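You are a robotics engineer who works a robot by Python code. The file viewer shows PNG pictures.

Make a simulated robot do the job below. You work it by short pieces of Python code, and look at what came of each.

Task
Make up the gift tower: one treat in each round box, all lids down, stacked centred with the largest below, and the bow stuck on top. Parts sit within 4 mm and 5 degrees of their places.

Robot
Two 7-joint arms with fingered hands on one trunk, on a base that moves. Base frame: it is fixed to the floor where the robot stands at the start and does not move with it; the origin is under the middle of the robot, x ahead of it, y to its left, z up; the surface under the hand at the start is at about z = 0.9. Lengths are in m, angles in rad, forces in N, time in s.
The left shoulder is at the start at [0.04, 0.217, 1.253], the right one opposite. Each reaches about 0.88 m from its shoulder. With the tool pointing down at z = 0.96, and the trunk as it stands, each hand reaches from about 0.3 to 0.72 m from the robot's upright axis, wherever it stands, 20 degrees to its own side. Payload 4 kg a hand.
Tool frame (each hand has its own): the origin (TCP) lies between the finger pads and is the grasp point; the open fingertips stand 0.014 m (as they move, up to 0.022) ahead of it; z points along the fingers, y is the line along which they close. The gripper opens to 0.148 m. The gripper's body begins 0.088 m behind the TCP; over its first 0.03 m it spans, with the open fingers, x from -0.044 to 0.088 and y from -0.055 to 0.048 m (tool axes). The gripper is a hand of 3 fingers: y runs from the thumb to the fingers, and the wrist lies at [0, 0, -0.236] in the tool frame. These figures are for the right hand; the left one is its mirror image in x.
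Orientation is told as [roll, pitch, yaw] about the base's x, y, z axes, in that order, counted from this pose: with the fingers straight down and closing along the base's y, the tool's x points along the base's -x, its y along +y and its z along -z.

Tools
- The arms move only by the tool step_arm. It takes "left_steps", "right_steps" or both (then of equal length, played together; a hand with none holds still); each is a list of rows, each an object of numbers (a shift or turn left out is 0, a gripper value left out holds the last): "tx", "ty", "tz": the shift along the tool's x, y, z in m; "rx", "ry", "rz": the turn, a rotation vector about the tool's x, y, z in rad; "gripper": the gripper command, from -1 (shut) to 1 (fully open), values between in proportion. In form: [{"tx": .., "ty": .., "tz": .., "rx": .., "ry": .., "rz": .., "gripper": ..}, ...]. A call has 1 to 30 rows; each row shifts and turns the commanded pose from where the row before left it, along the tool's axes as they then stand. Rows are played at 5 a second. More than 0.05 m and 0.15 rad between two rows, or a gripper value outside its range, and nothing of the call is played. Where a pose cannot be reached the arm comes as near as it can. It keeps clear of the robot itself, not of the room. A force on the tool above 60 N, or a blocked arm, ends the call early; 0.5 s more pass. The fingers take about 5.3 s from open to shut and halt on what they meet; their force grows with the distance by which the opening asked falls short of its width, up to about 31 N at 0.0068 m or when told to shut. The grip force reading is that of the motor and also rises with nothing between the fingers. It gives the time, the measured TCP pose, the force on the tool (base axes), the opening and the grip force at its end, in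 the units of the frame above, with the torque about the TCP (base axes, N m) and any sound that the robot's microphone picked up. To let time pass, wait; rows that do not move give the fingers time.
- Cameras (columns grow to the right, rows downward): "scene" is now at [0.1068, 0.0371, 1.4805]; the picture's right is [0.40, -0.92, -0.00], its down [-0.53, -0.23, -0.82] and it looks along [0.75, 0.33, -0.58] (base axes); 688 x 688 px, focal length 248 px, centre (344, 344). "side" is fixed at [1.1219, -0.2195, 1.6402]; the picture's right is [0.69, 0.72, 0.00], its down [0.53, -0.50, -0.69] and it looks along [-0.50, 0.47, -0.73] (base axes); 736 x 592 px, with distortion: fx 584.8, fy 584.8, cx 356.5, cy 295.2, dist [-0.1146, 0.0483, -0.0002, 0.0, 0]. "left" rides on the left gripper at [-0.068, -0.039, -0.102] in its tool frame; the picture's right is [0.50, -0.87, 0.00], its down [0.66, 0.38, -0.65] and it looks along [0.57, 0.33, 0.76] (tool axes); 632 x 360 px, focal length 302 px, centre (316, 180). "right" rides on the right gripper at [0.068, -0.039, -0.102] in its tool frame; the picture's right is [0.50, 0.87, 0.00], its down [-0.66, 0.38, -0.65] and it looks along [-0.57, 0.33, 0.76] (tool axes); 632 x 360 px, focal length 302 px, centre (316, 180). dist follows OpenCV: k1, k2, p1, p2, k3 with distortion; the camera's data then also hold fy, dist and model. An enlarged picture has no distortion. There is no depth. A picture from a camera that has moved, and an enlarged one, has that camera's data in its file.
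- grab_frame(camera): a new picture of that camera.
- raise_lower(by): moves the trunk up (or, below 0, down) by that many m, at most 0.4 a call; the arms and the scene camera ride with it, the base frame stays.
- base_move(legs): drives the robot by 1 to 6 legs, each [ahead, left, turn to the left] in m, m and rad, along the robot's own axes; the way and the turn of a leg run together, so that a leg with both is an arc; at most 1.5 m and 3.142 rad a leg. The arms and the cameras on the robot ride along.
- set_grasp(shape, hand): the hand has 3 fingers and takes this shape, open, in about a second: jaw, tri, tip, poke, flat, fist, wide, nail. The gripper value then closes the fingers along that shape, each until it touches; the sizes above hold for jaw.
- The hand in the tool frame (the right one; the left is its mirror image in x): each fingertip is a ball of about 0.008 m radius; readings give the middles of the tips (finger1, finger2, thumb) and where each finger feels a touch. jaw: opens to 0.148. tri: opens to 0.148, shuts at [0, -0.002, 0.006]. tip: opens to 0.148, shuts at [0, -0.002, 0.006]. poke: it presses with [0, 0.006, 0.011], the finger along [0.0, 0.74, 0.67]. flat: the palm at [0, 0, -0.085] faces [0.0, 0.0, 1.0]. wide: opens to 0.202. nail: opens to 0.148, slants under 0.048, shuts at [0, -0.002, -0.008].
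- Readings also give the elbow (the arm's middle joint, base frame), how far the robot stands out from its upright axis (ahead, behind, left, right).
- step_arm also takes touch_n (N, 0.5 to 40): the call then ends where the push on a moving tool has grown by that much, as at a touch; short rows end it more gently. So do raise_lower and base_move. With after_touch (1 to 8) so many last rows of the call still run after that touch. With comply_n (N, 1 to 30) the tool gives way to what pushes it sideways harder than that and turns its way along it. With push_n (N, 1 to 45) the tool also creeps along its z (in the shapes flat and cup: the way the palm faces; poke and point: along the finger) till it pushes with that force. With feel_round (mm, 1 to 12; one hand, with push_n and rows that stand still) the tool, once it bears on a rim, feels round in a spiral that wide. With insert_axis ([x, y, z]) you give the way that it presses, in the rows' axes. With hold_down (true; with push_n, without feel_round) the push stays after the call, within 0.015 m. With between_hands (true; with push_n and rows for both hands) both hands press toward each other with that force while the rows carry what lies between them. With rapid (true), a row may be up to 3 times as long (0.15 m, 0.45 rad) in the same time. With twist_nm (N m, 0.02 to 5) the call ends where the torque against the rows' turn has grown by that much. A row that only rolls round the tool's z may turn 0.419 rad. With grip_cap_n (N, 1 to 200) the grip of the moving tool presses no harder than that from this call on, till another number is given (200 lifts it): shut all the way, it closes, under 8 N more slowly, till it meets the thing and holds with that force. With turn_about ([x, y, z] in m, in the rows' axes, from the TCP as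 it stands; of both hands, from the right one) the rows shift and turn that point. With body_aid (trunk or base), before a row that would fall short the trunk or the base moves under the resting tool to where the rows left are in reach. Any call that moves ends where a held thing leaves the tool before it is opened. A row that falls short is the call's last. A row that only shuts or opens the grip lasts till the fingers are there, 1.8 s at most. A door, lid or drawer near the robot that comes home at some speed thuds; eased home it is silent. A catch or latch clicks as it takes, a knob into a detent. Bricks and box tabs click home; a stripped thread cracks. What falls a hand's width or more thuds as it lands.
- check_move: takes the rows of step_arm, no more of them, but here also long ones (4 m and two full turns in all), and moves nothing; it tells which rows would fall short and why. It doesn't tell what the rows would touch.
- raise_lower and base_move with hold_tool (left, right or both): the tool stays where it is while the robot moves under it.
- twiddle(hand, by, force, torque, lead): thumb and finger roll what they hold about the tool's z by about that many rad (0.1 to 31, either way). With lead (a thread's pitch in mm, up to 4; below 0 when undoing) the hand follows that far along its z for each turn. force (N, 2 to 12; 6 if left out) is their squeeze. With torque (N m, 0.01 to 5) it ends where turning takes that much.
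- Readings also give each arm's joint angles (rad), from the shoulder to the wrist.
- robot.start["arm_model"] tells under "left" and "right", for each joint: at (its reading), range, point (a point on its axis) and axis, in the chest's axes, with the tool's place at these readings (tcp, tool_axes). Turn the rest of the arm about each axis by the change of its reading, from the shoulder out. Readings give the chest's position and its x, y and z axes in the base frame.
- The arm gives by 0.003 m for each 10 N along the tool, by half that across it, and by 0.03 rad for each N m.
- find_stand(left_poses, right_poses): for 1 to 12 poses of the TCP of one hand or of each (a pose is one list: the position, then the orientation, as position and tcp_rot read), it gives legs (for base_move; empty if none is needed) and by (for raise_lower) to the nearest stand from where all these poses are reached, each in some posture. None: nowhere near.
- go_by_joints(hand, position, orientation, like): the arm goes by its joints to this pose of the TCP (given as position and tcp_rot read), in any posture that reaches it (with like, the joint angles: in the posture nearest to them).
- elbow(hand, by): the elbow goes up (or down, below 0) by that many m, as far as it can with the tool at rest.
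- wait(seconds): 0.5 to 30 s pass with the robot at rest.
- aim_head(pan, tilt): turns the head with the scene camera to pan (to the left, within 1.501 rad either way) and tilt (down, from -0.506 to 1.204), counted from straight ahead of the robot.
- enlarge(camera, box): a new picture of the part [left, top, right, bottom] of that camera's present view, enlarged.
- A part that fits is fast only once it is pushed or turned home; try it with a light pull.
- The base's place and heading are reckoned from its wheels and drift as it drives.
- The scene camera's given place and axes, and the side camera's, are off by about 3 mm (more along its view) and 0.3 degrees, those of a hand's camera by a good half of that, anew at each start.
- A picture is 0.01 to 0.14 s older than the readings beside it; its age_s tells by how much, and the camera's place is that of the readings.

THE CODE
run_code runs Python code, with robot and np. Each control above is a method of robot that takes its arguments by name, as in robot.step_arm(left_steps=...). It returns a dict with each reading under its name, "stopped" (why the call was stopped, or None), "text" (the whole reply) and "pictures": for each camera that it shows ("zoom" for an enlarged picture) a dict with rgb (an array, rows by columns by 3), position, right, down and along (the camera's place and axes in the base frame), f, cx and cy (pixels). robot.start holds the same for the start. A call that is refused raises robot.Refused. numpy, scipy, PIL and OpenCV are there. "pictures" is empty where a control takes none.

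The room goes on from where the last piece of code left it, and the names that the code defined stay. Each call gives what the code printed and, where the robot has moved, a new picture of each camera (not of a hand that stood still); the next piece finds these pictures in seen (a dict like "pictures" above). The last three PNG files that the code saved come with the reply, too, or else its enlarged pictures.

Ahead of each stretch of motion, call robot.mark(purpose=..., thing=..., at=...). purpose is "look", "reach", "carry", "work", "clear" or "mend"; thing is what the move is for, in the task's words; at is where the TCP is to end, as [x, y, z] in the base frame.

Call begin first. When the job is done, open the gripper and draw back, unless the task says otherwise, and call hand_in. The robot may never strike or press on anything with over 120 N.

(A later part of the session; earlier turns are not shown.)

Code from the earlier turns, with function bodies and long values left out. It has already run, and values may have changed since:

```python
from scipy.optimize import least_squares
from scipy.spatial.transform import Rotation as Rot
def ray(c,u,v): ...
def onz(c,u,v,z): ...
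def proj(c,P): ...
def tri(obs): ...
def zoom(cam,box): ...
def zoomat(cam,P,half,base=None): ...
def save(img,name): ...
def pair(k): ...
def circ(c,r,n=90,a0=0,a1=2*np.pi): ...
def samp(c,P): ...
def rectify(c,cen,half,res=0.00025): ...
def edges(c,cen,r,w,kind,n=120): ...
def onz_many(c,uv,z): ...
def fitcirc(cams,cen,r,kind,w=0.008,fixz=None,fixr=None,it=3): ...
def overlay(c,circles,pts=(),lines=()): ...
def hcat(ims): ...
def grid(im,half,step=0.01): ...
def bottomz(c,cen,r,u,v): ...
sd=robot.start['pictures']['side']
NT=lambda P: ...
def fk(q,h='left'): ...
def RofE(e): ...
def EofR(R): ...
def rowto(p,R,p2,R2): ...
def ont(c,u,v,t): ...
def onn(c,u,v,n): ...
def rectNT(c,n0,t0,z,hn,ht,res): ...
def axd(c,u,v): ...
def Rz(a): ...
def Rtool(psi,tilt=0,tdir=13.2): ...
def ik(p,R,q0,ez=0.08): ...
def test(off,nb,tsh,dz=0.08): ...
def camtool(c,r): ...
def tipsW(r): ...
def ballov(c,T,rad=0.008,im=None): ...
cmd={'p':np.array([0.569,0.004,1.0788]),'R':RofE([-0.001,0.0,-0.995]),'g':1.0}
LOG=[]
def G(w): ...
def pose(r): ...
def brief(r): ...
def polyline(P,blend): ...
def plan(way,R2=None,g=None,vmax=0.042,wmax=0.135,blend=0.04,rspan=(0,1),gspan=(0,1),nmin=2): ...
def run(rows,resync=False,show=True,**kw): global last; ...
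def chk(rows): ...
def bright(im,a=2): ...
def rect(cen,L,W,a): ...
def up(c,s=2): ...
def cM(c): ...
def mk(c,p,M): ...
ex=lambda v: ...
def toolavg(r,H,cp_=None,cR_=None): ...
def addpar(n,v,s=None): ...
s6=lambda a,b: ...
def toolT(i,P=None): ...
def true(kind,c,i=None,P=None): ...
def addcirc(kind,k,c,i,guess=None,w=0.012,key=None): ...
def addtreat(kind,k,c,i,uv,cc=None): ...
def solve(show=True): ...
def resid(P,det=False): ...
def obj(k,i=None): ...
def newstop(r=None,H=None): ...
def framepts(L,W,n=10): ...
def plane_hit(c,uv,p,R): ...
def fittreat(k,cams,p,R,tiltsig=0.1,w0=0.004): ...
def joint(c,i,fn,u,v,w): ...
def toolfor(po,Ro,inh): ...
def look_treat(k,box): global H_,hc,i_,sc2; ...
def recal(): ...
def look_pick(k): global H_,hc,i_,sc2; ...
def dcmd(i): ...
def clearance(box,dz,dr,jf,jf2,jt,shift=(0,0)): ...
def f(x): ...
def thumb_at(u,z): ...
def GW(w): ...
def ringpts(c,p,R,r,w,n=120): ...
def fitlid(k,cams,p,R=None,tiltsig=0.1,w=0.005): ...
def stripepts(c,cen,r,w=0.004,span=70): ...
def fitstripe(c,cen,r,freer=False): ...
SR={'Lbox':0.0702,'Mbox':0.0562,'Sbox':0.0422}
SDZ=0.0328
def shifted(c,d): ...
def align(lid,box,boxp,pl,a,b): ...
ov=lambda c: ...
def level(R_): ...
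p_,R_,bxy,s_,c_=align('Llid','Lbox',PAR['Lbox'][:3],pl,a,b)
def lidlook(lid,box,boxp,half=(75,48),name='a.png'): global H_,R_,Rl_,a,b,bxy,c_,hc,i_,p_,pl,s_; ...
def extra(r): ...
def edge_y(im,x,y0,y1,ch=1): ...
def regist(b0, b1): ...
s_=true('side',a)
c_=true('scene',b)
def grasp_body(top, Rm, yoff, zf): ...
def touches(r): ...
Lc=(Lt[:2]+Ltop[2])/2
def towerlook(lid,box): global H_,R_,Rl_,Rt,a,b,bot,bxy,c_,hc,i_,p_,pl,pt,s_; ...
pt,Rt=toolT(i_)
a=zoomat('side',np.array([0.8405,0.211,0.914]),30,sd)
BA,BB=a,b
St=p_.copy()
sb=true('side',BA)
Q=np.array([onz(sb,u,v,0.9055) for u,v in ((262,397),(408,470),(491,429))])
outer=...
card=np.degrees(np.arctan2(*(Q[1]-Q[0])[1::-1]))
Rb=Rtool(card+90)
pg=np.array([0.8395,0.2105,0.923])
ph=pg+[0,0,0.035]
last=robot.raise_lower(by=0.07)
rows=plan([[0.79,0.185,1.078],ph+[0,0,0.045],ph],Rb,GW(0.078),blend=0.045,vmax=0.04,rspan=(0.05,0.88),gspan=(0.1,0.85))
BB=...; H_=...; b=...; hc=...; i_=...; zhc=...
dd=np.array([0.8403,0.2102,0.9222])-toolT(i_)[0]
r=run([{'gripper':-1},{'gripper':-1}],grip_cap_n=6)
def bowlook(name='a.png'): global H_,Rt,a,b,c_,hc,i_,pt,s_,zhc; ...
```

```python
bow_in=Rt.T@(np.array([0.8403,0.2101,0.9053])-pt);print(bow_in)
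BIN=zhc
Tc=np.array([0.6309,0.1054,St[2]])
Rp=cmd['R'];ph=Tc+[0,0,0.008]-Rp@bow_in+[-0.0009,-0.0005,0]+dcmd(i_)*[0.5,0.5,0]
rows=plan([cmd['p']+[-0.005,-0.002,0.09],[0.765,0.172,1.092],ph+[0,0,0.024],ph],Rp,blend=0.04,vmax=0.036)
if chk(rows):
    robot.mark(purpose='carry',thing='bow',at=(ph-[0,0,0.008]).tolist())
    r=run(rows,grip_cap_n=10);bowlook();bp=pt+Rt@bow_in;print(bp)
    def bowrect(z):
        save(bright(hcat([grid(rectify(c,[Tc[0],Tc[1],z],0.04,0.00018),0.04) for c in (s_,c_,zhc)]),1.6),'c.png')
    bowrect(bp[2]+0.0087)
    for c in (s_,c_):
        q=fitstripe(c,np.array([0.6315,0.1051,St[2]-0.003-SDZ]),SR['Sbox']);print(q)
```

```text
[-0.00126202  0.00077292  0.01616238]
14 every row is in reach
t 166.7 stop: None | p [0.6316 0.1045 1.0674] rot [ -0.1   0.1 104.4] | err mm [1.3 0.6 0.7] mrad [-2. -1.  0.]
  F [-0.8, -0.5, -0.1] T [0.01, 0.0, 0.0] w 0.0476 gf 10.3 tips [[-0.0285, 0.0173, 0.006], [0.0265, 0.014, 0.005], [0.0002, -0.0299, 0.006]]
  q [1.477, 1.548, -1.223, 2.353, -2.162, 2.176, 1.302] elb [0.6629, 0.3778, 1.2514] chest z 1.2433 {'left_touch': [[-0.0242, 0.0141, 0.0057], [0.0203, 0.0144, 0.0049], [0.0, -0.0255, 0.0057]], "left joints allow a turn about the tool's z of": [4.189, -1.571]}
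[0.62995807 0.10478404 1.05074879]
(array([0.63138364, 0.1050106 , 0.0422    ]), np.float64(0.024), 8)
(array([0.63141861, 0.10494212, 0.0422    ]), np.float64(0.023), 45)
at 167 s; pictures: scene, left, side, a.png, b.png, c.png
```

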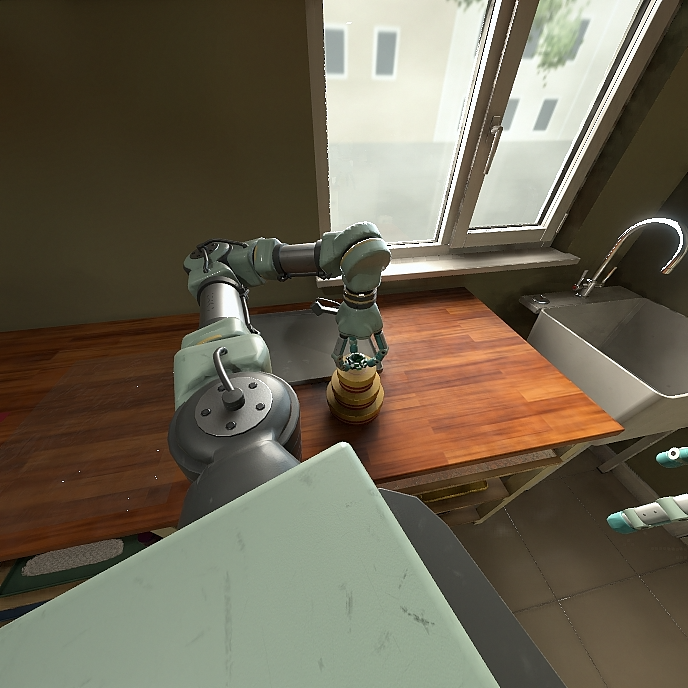

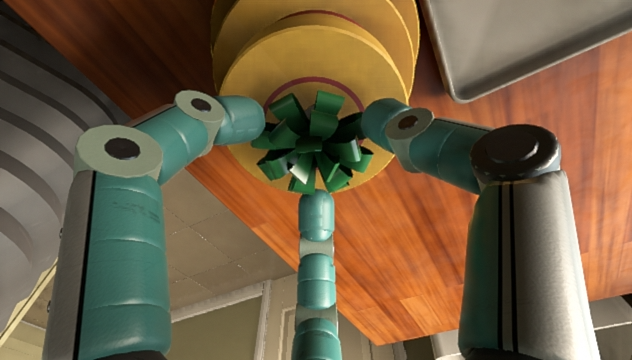

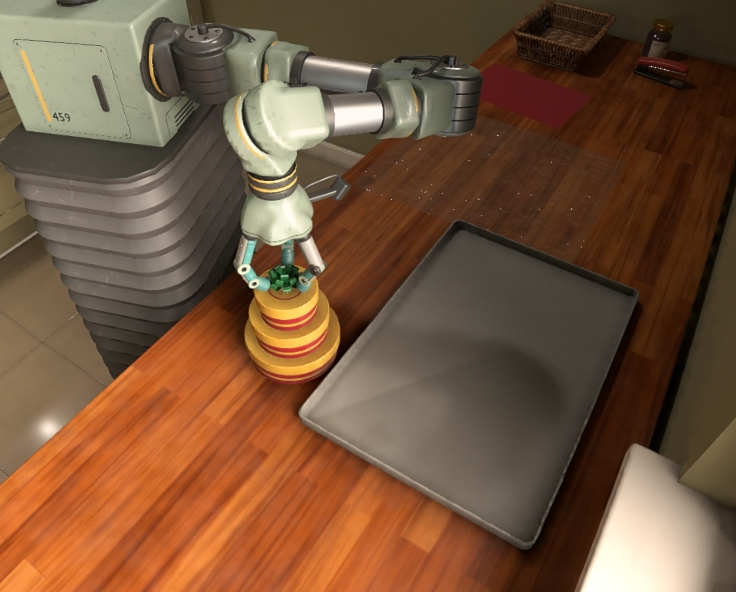

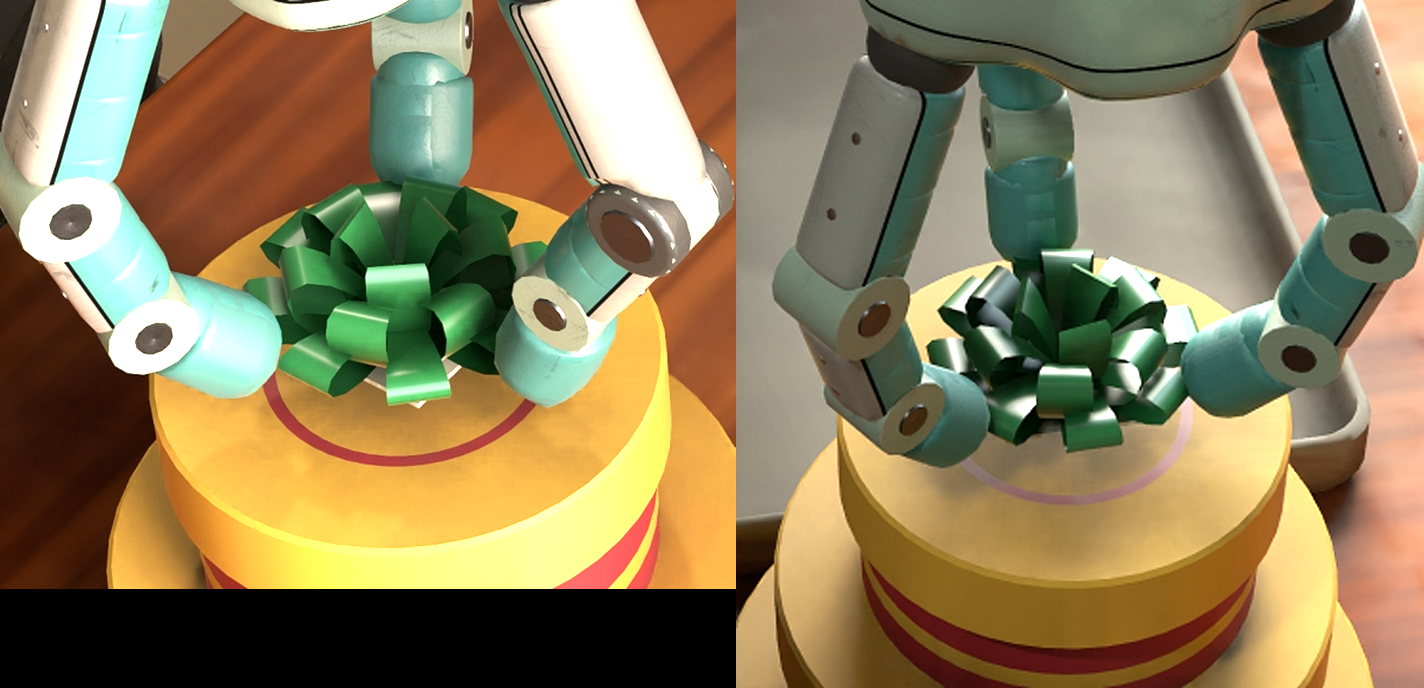

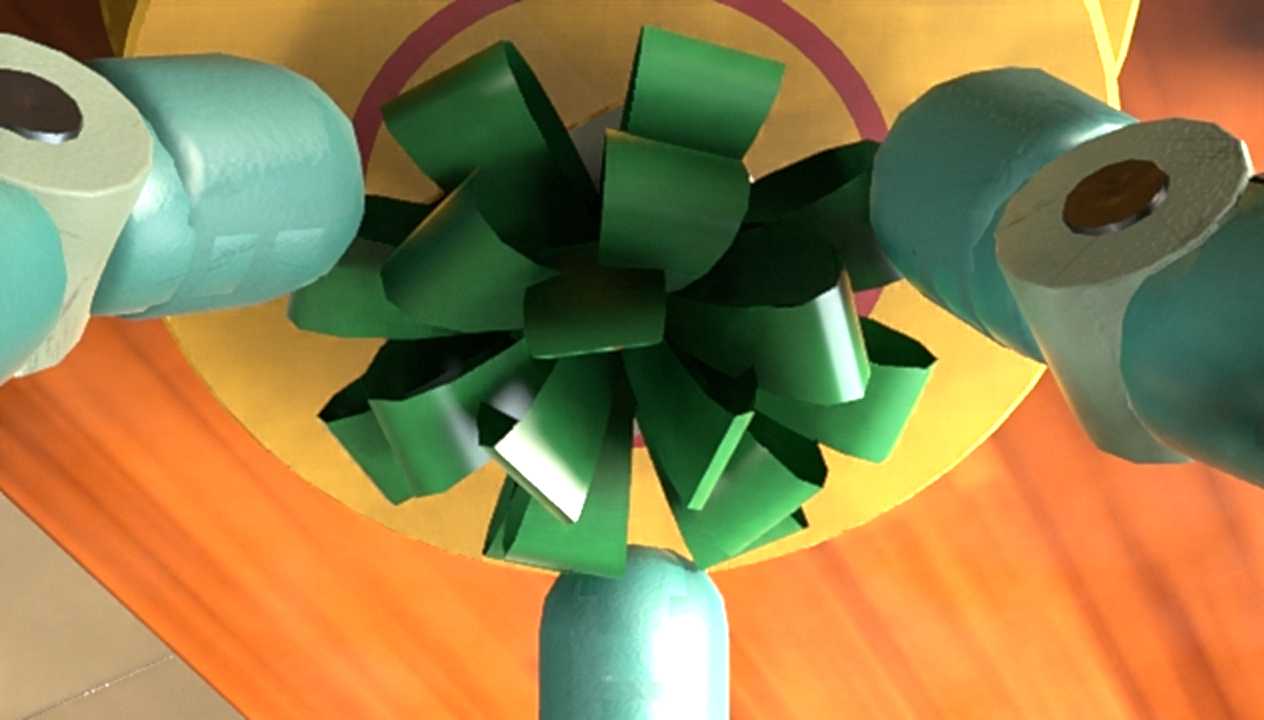

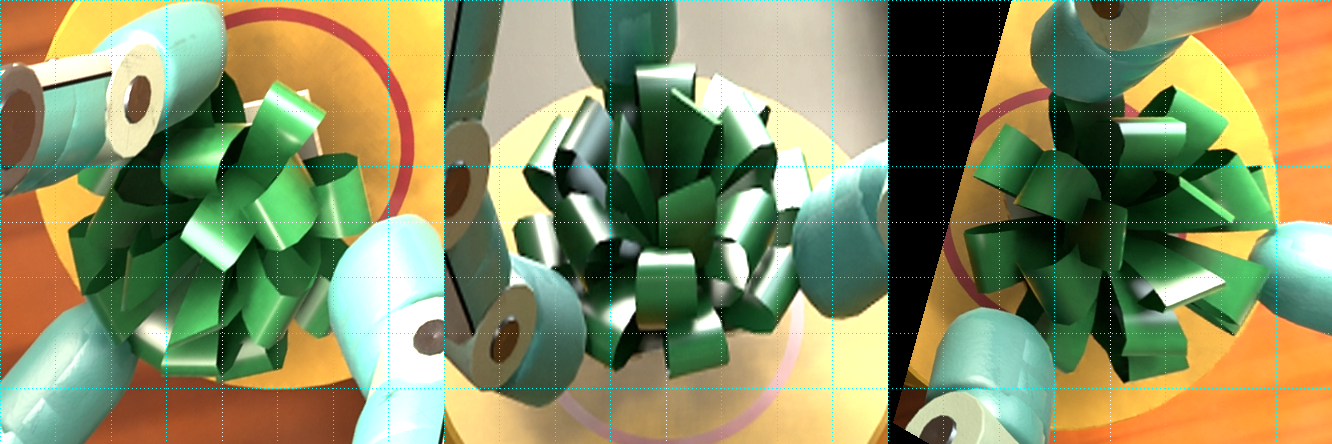

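```python
r=run(plan([cmd['p']+[0.0003,-0.0002,-0.010]],vmax=0.004),touch_n=3)
robot.mark(purpose='work',thing='bow',at=cmd['p'].tolist())
r=run([{}]*10,push_n=13,grip_cap_n=14);print(extra(r))
bowlook();bp=pt+Rt@bow_in;print(bp);bowrect(St[2]+0.0087)
```

```text
t 167.8 stop: None | p [0.6313 0.1042 1.0582] rot [ -0.1   0.1 104.3] | err mm [0.7 0.5 1.5] mrad [-2. -1. -2.]
  F [-0.3, -0.6, 1.1] T [0.01, -0.01, -0.01] w 0.0476 gf 10.3 tips [[-0.0281, 0.0165, 0.0046], [0.0265, 0.014, 0.005], [0.0002, -0.0299, 0.006]]
  q [1.454, 1.553, -1.239, 2.358, -2.162, 2.133, 1.323] elb [0.6605, 0.3784, 1.2487] chest z 1.2433 {'left_touch': [[-0.0239, 0.0128, 0.0051], [0.023, 0.0138, 0.0046], [0.0003, -0.0247, 0.0064]], "left joints allow a turn about the tool's z of": [4.189, -1.571]}
t 170.0 stop: None | p [0.6306 0.1033 1.0573] rot [ -0.2   0.3 104.3] | err mm [-0.  -0.4  0.6] mrad [-4. -4. -2.]
  F [1.7, -0.1, 12.8] T [0.04, 0.0, 0.04] w 0.048 gf 14.1 tips [[-0.0281, 0.0165, 0.0046], [0.0257, 0.0146, 0.0053], [-0.0006, -0.0303, 0.0052]]
  q [1.447, 1.555, -1.239, 2.358, -2.162, 2.122, 1.328] elb [0.6612, 0.3808, 1.2466] chest z 1.2439 {'left_mean force': [1.0, -0.6, 10.92], 'left_touch': [[-0.0237, 0.0128, 0.0048], [0.0211, 0.0144, 0.0052], [-0.0001, -0.0249, 0.0055]], 'right_mean force': [-0.19, 0.09, 0.24], "left joints allow a turn about the tool's z of": [4.189, -1.571]}
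[]
[0.63014728 0.10407605 1.04056036]
at 170 s; pictures: scene, left, side, a.png, b.png, c.png
```

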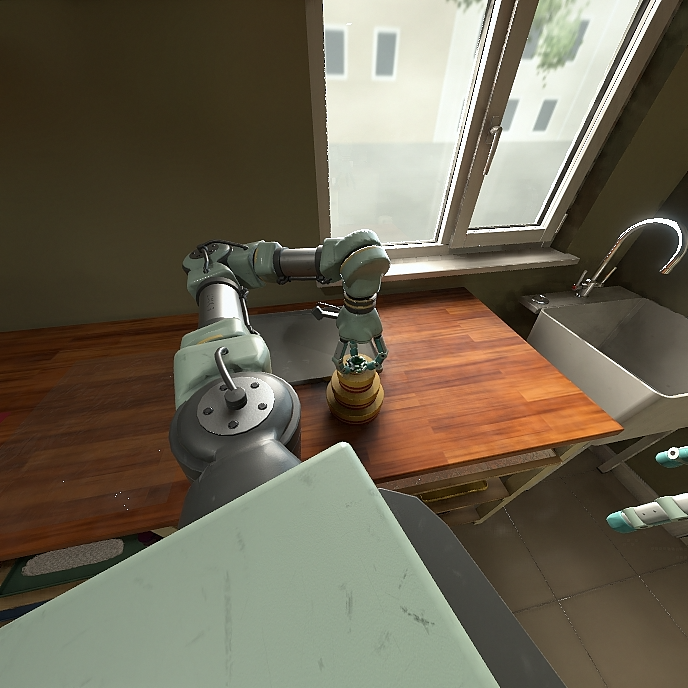

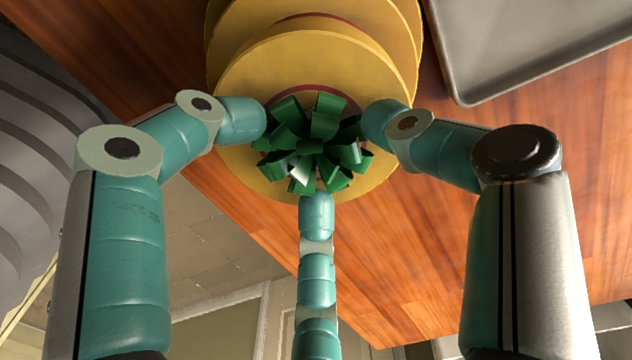

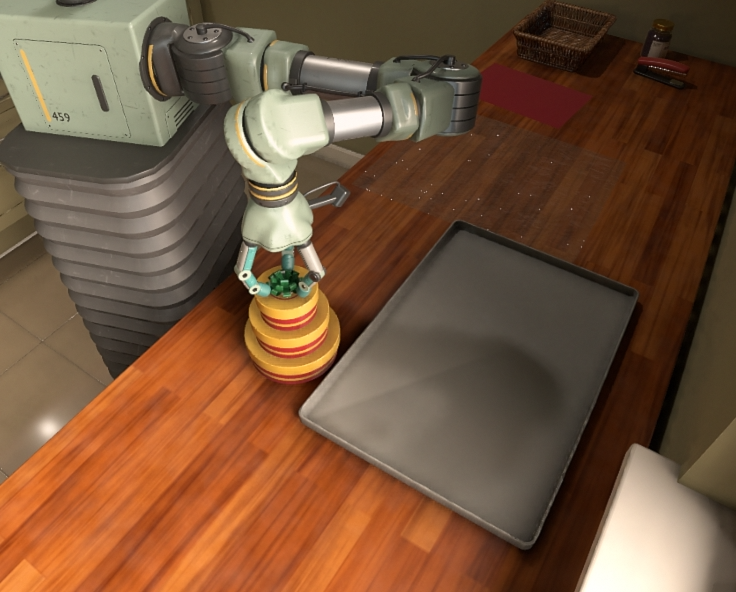

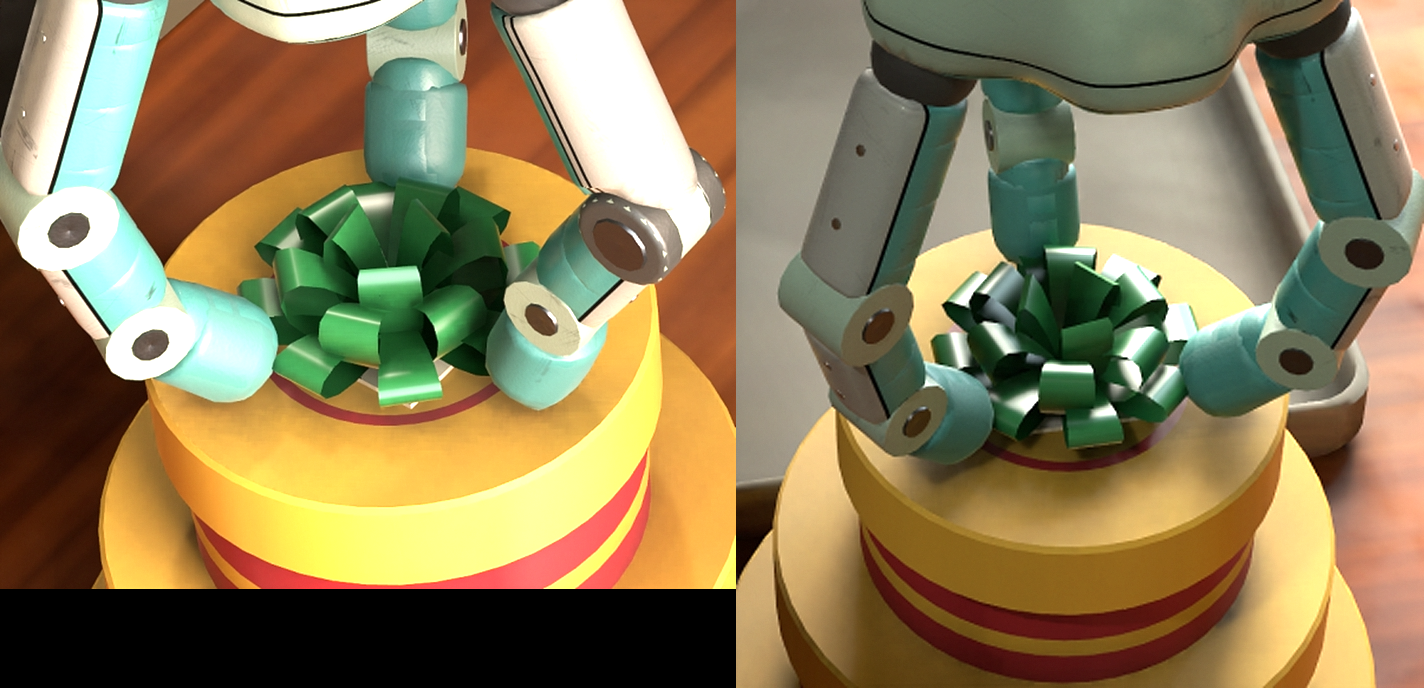

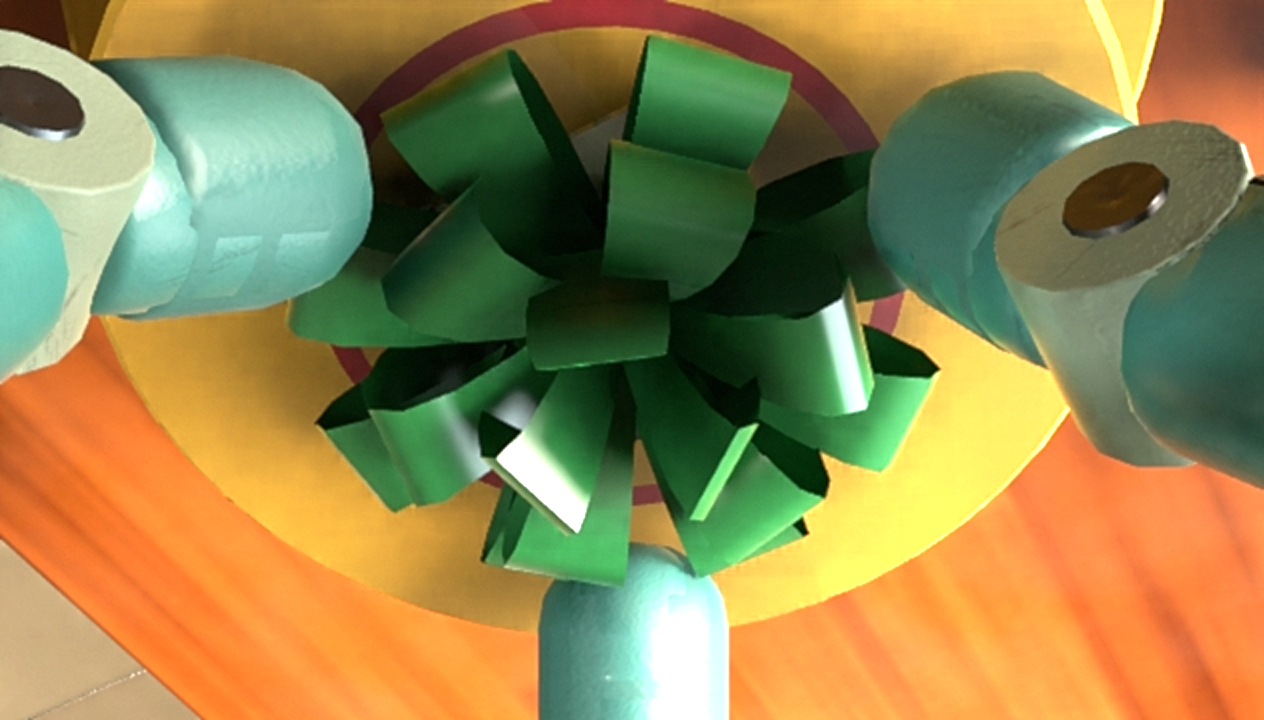

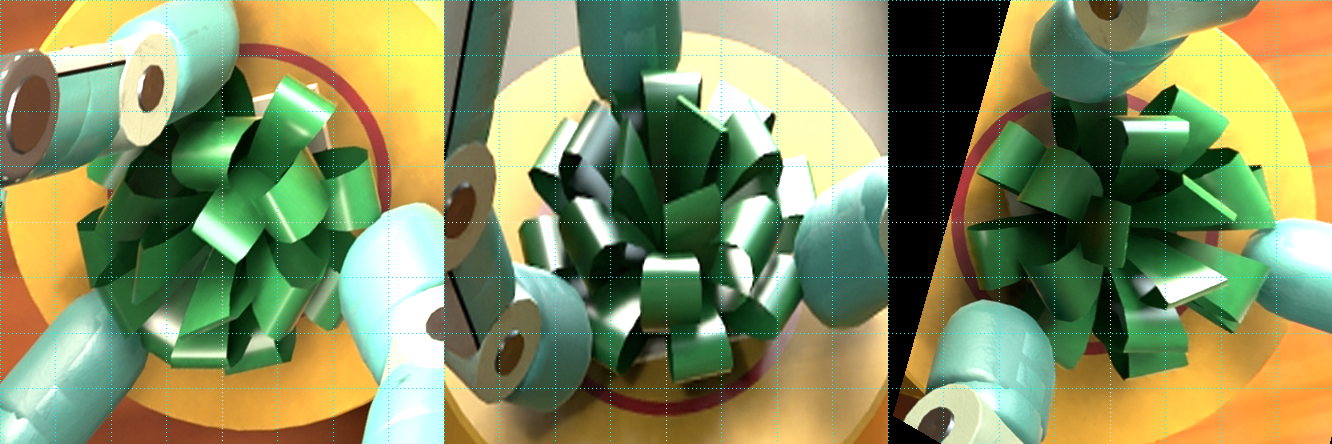

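```python
def towerpics():
    mid=np.array([*Lc,1.02]);return zoomat('side',mid,62,sd),zoomat('scene',mid,38,seen['scene'])
A1,B1=towerpics()
cmd['p']=np.array([cmd['p'][0],cmd['p'][1],1.052])
r=run(plan([cmd['p']+[0,0,0.011]],nmin=4)+[{}]*2)
A2,B2=towerpics();bowlook()
for A,B in ((A1,B1),(A2,B2)):
    cams=[true('side',A),true('scene',B)]
    print(fitlid('Slid',cams,St+[0,0,0.001],tiltsig=0.01,w=0.003)[::3],[fitstripe(c,np.array([0.6315,0.1051,St[2]-0.003-SDZ]),SR['Sbox']) for c in cams])
print(pt+Rt@bow_in)
save(hcat([A1['rgb'],A2['rgb']]),'c.png')
```

```text
t 171.4 stop: None | p [0.6296 0.1045 1.0617] rot [ -0.2   0.1 104.2] | err mm [-1.   0.8 -1.3] mrad [-1. -3. -4.]
  F [0.4, -0.4, 0.3] T [-0.03, -0.01, 0.0] w 0.0477 gf 14.4 tips [[-0.0281, 0.0165, 0.0046], [0.0257, 0.0146, 0.0053], [0.0005, -0.0297, 0.0058]]
  q [1.457, 1.55, -1.225, 2.354, -2.161, 2.154, 1.312] elb [0.6621, 0.3802, 1.2497] chest z 1.2427 {'left_mean force': [0.08, -0.31, -0.44], 'left_touch': [[-0.0242, 0.0133, 0.0051], [0.0207, 0.0144, 0.0048], [-0.0006, -0.0254, 0.006]], 'right_mean force': [0.16, -0.09, -0.06], "left joints allow a turn about the tool's z of": [4.189, -1.571]}
(array([0.63004804, 0.1054121 , 1.04212399]), [12, 14]) [(array([0.63128624, 0.10505251, 0.0422    ]), np.float64(0.023), 64), (array([0.63083637, 0.10521617, 0.0422    ]), np.float64(0.03), 54)]
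(array([0.63027088, 0.10559923, 1.04699006]), [12, 15]) [(array([0.63101631, 0.10520346, 0.0422    ]), np.float64(0.032), 64), (array([0.63109472, 0.10522461, 0.0422    ]), np.float64(0.026), 54)]
[0.62948763 0.10494084 1.04524858]
at 171 s; pictures: scene, left, side, a.png, b.png, c.png
```

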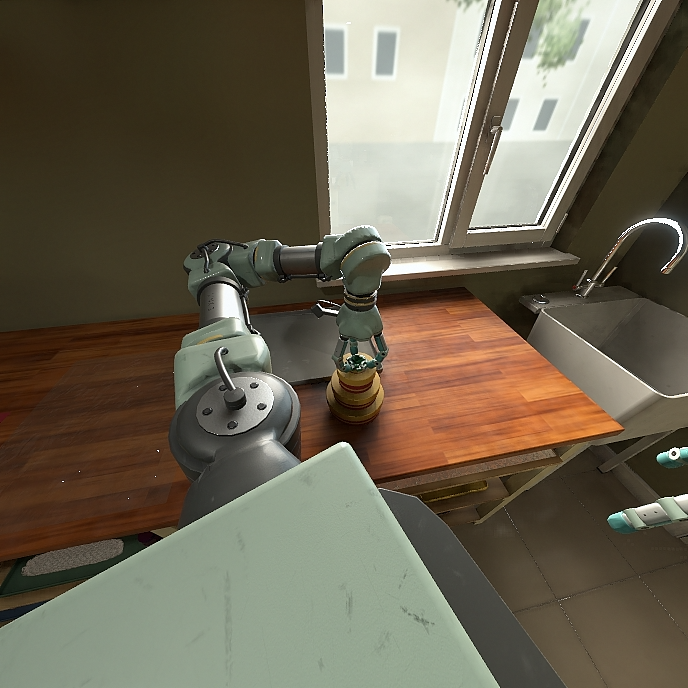

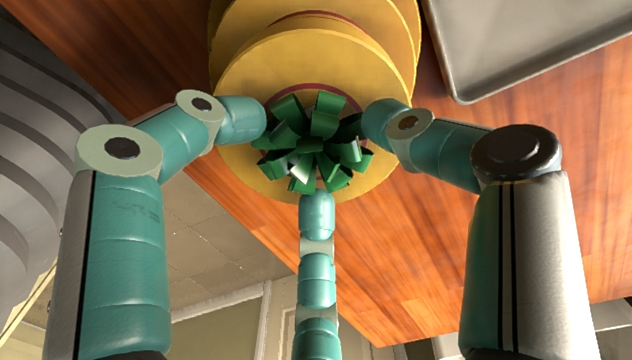

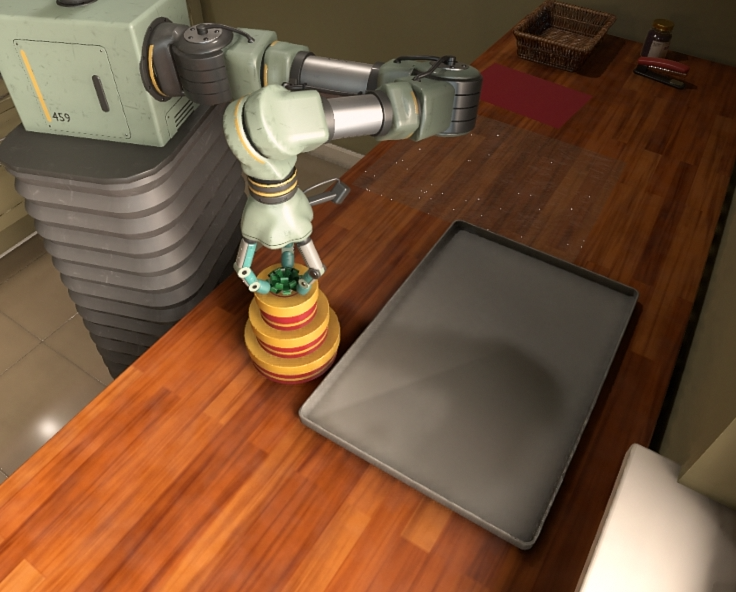

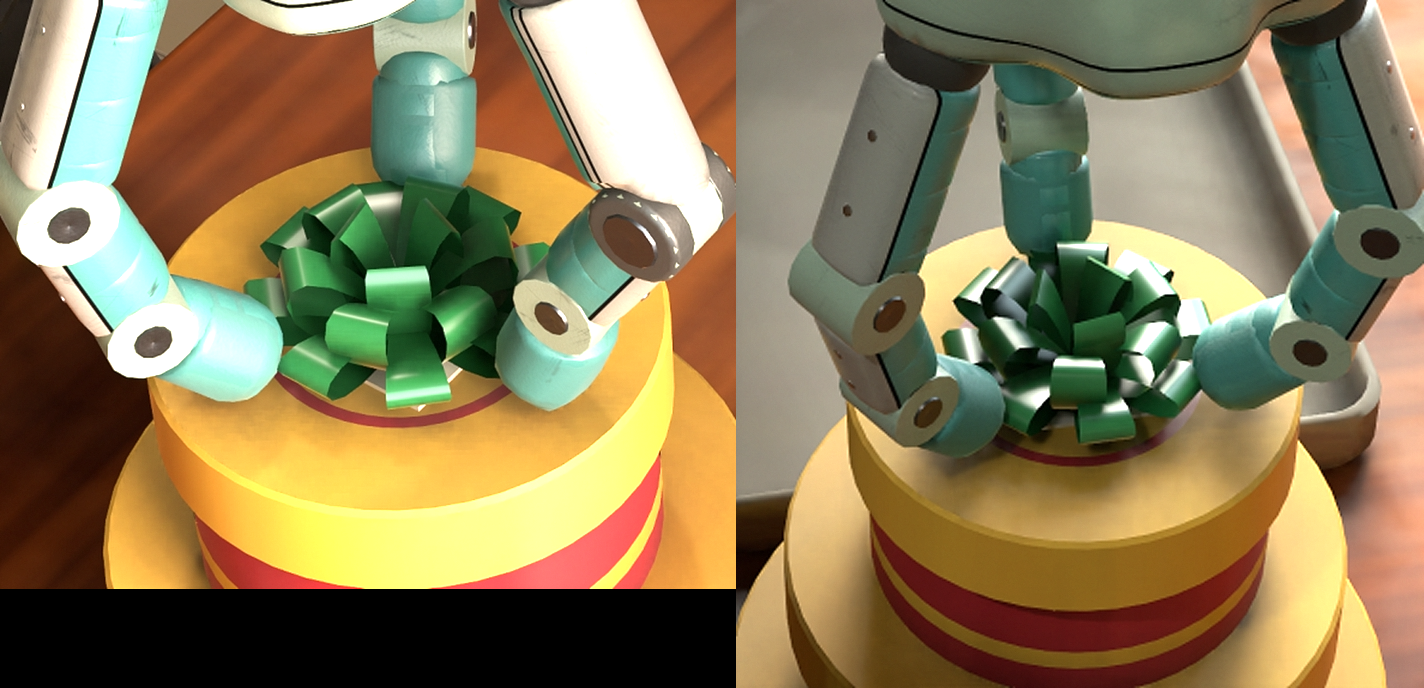

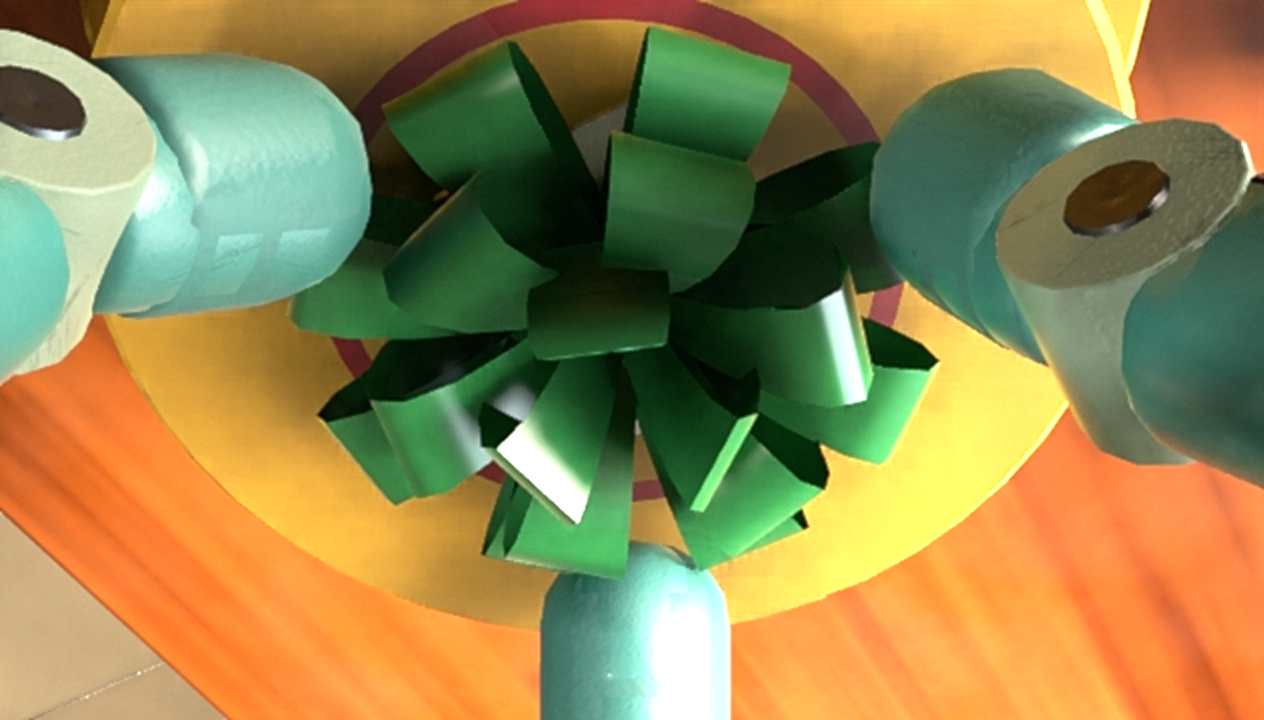

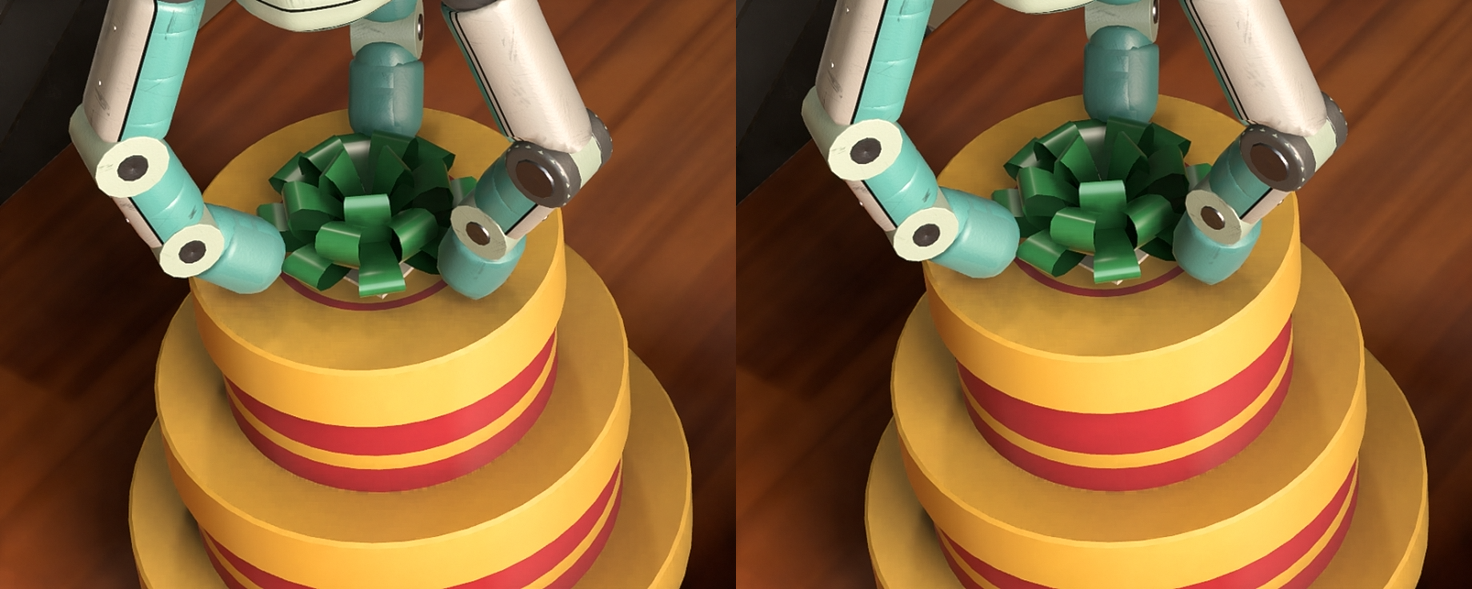

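```python
r=run(plan([cmd['p']+[0.0004,0,-0.0075]],nmin=3))
robot.mark(purpose='clear',thing='bow',at=[0.575,0.0,1.175])
r=run([{'gripper':GW(0.080)}])
rows=plan([cmd['p']+[0,0,0.085],[0.575,0.0,1.175]],Rtool(80),GW(0.14),blend=0.04,vmax=0.035,rspan=(0.25,1),gspan=(0.05,0.9))
if 'left_touch' not in r and chk(rows):
    r=run(rows)
sc3=robot.grab_frame(camera='scene')['pictures']['scene']
mid=np.array([*Lc,0.985]);a=zoomat('side',mid,88,sd);b=zoomat('scene',mid,48,sc3);s_=true('side',a);c_=true('scene',b)
for k,z in (('Lbox',0.9455),('Mbox',0.9925),('Sbox',1.0395)):
    print(k,[fitstripe(c,np.array([*Lc,z-SDZ]),SR[k]) for c in (s_,c_)])
print(fitlid('Slid',[s_,c_],St,tiltsig=0.01,w=0.002)[::3])
ax=np.array([0.6313,0.1056])
cs=[([*ax,z-d],rr,(0,255,255)) for z,rr in ((0.9484,0.0735),(0.9955,0.0595),(1.0425,0.0455)) for d in (0.001,)]
save(hcat([overlay(s_,cs),overlay(c_,cs)]),'a.png')
a2=zoomat('side',np.array([*Lc,1.05]),45,sd);b2=zoomat('scene',np.array([*Lc,1.05]),28,sc3)
save(bright(hcat([grid(rectify(c,[*ax,1.0425+0.0087],0.04,0.00018),0.04) for c in (true('side',a2),true('scene',b2))]),1.4),'b.png')
```

```text
t 172.2 stop: None | p [0.6316 0.1039 1.0573] rot [ -0.3   0.2 104.3] | err mm [0.6 0.2 1.8] mrad [-3. -6. -2.]
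  F [1.3, -0.4, 5.6] T [0.05, -0.07, -0.01] w 0.0478 gf 13.7 tips [[-0.0281, 0.0165, 0.0046], [0.0257, 0.0146, 0.0053], [0.0005, -0.0297, 0.0058]]
  q [1.443, 1.553, -1.232, 2.356, -2.164, 2.129, 1.325] elb [0.6623, 0.3784, 1.2503] chest z 1.2427 {'left_touch': [[-0.0245, 0.013, 0.0054], [0.021, 0.0129, 0.0046], [-0.0003, -0.0252, 0.0062]], "left joints allow a turn about the tool's z of": [4.189, -1.571]}
t 174.4 stop: None | p [0.6317 0.1039 1.0573] rot [ -0.2   0.1 104.2] | err mm [0.7 0.2 1.8] mrad [-1. -3. -4.]
  F [0.6, 0.1, 0.1] T [0.02, 0.01, 0.04] w 0.0788 gf 0.0 tips [[-0.0404, 0.0238, 0.006], [0.0409, 0.0249, 0.0069], [-0.0005, -0.0478, 0.006]]
  q [1.443, 1.553, -1.232, 2.356, -2.162, 2.129, 1.323] elb [0.6623, 0.3784, 1.2503] chest z 1.2433 {'left_mean force': [-0.21, 0.21, 1.04], 'right_mean force': [-0.16, -0.18, -0.18], "left joints allow a turn about the tool's z of": [4.189, -1.571]}
9 every row is in reach
t 176.7 stop: None | p [ 0.5755 -0.0006  1.1749] rot [ 0.   0.1 80. ] | err mm [ 0.5 -0.6 -0.1] mrad [-1.  0. -0.]
  F [-0.2, 0.1, 0.1] T [-0.03, 0.0, 0.04] w 0.1393 gf 0.1 tips [[-0.0674, 0.0392, 0.006], [0.0675, 0.0391, 0.0064], [0.0003, -0.0777, 0.0062]]
  q [1.808, 1.089, -1.22, 2.196, -2.149, 2.538, 1.018] elb [0.7, 0.2251, 1.2989] chest z 1.2427 {"left joints allow a turn about the tool's z of": [4.189, -2.094]}
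Lbox [(array([0.63113859, 0.10569042, 0.0702    ]), np.float64(0.032), 52), (array([0.63114731, 0.10556178, 0.0702    ]), np.float64(0.032), 38)]
Mbox [(array([0.63186792, 0.10567901, 0.0562    ]), np.float64(0.032), 53), (array([0.63198294, 0.10566267, 0.0562    ]), np.float64(0.033), 42)]
Sbox [(array([0.6310884 , 0.10523075, 0.0422    ]), np.float64(0.0), 58), (array([0.63125091, 0.10518022, 0.0422    ]), np.float64(0.026), 45)]
(array([0.63123184, 0.10538414, 1.04259416]), [13, 15])
at 177 s; pictures: scene, left, side, a.png, b.png
```

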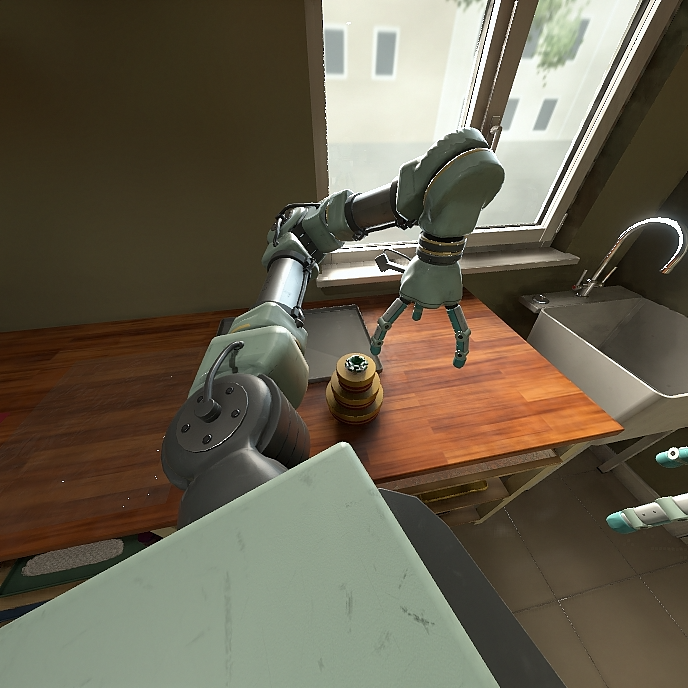

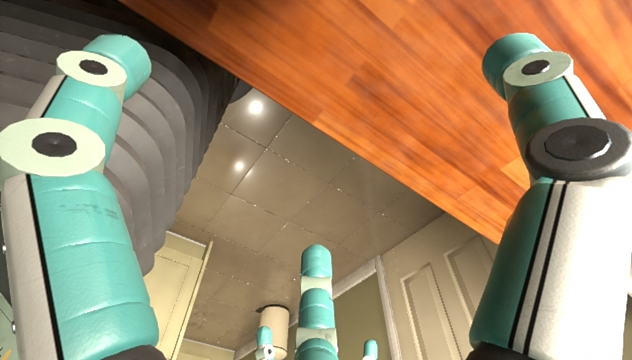

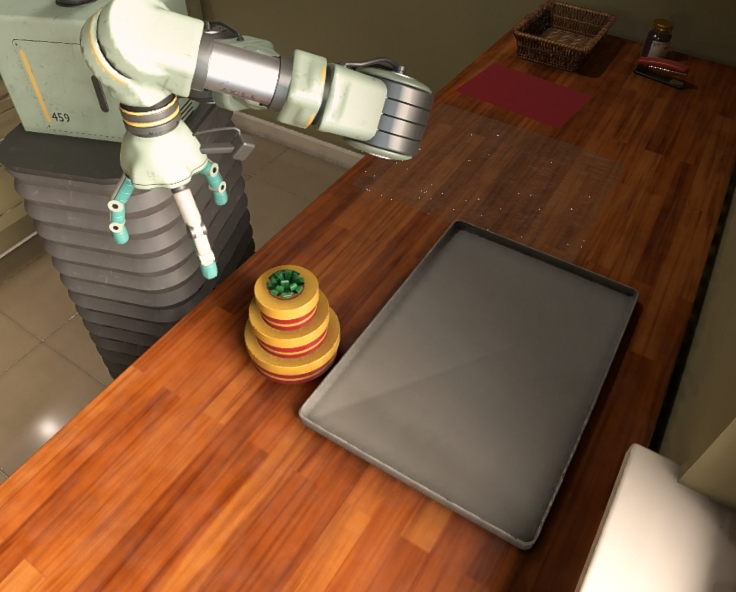

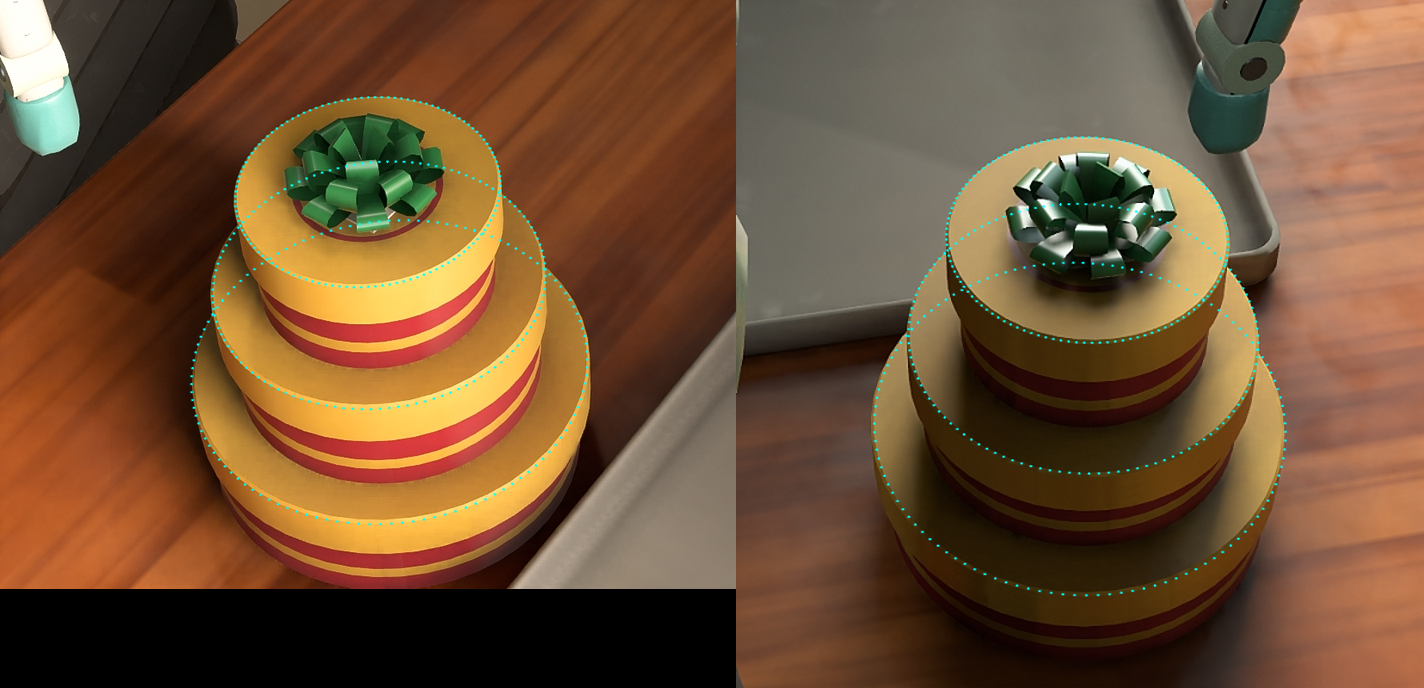

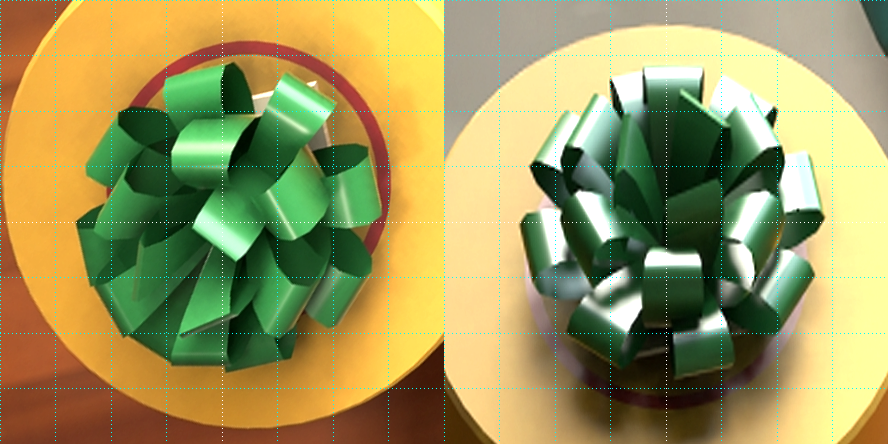

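Request:
hand_in()

```text
Handed in.
```

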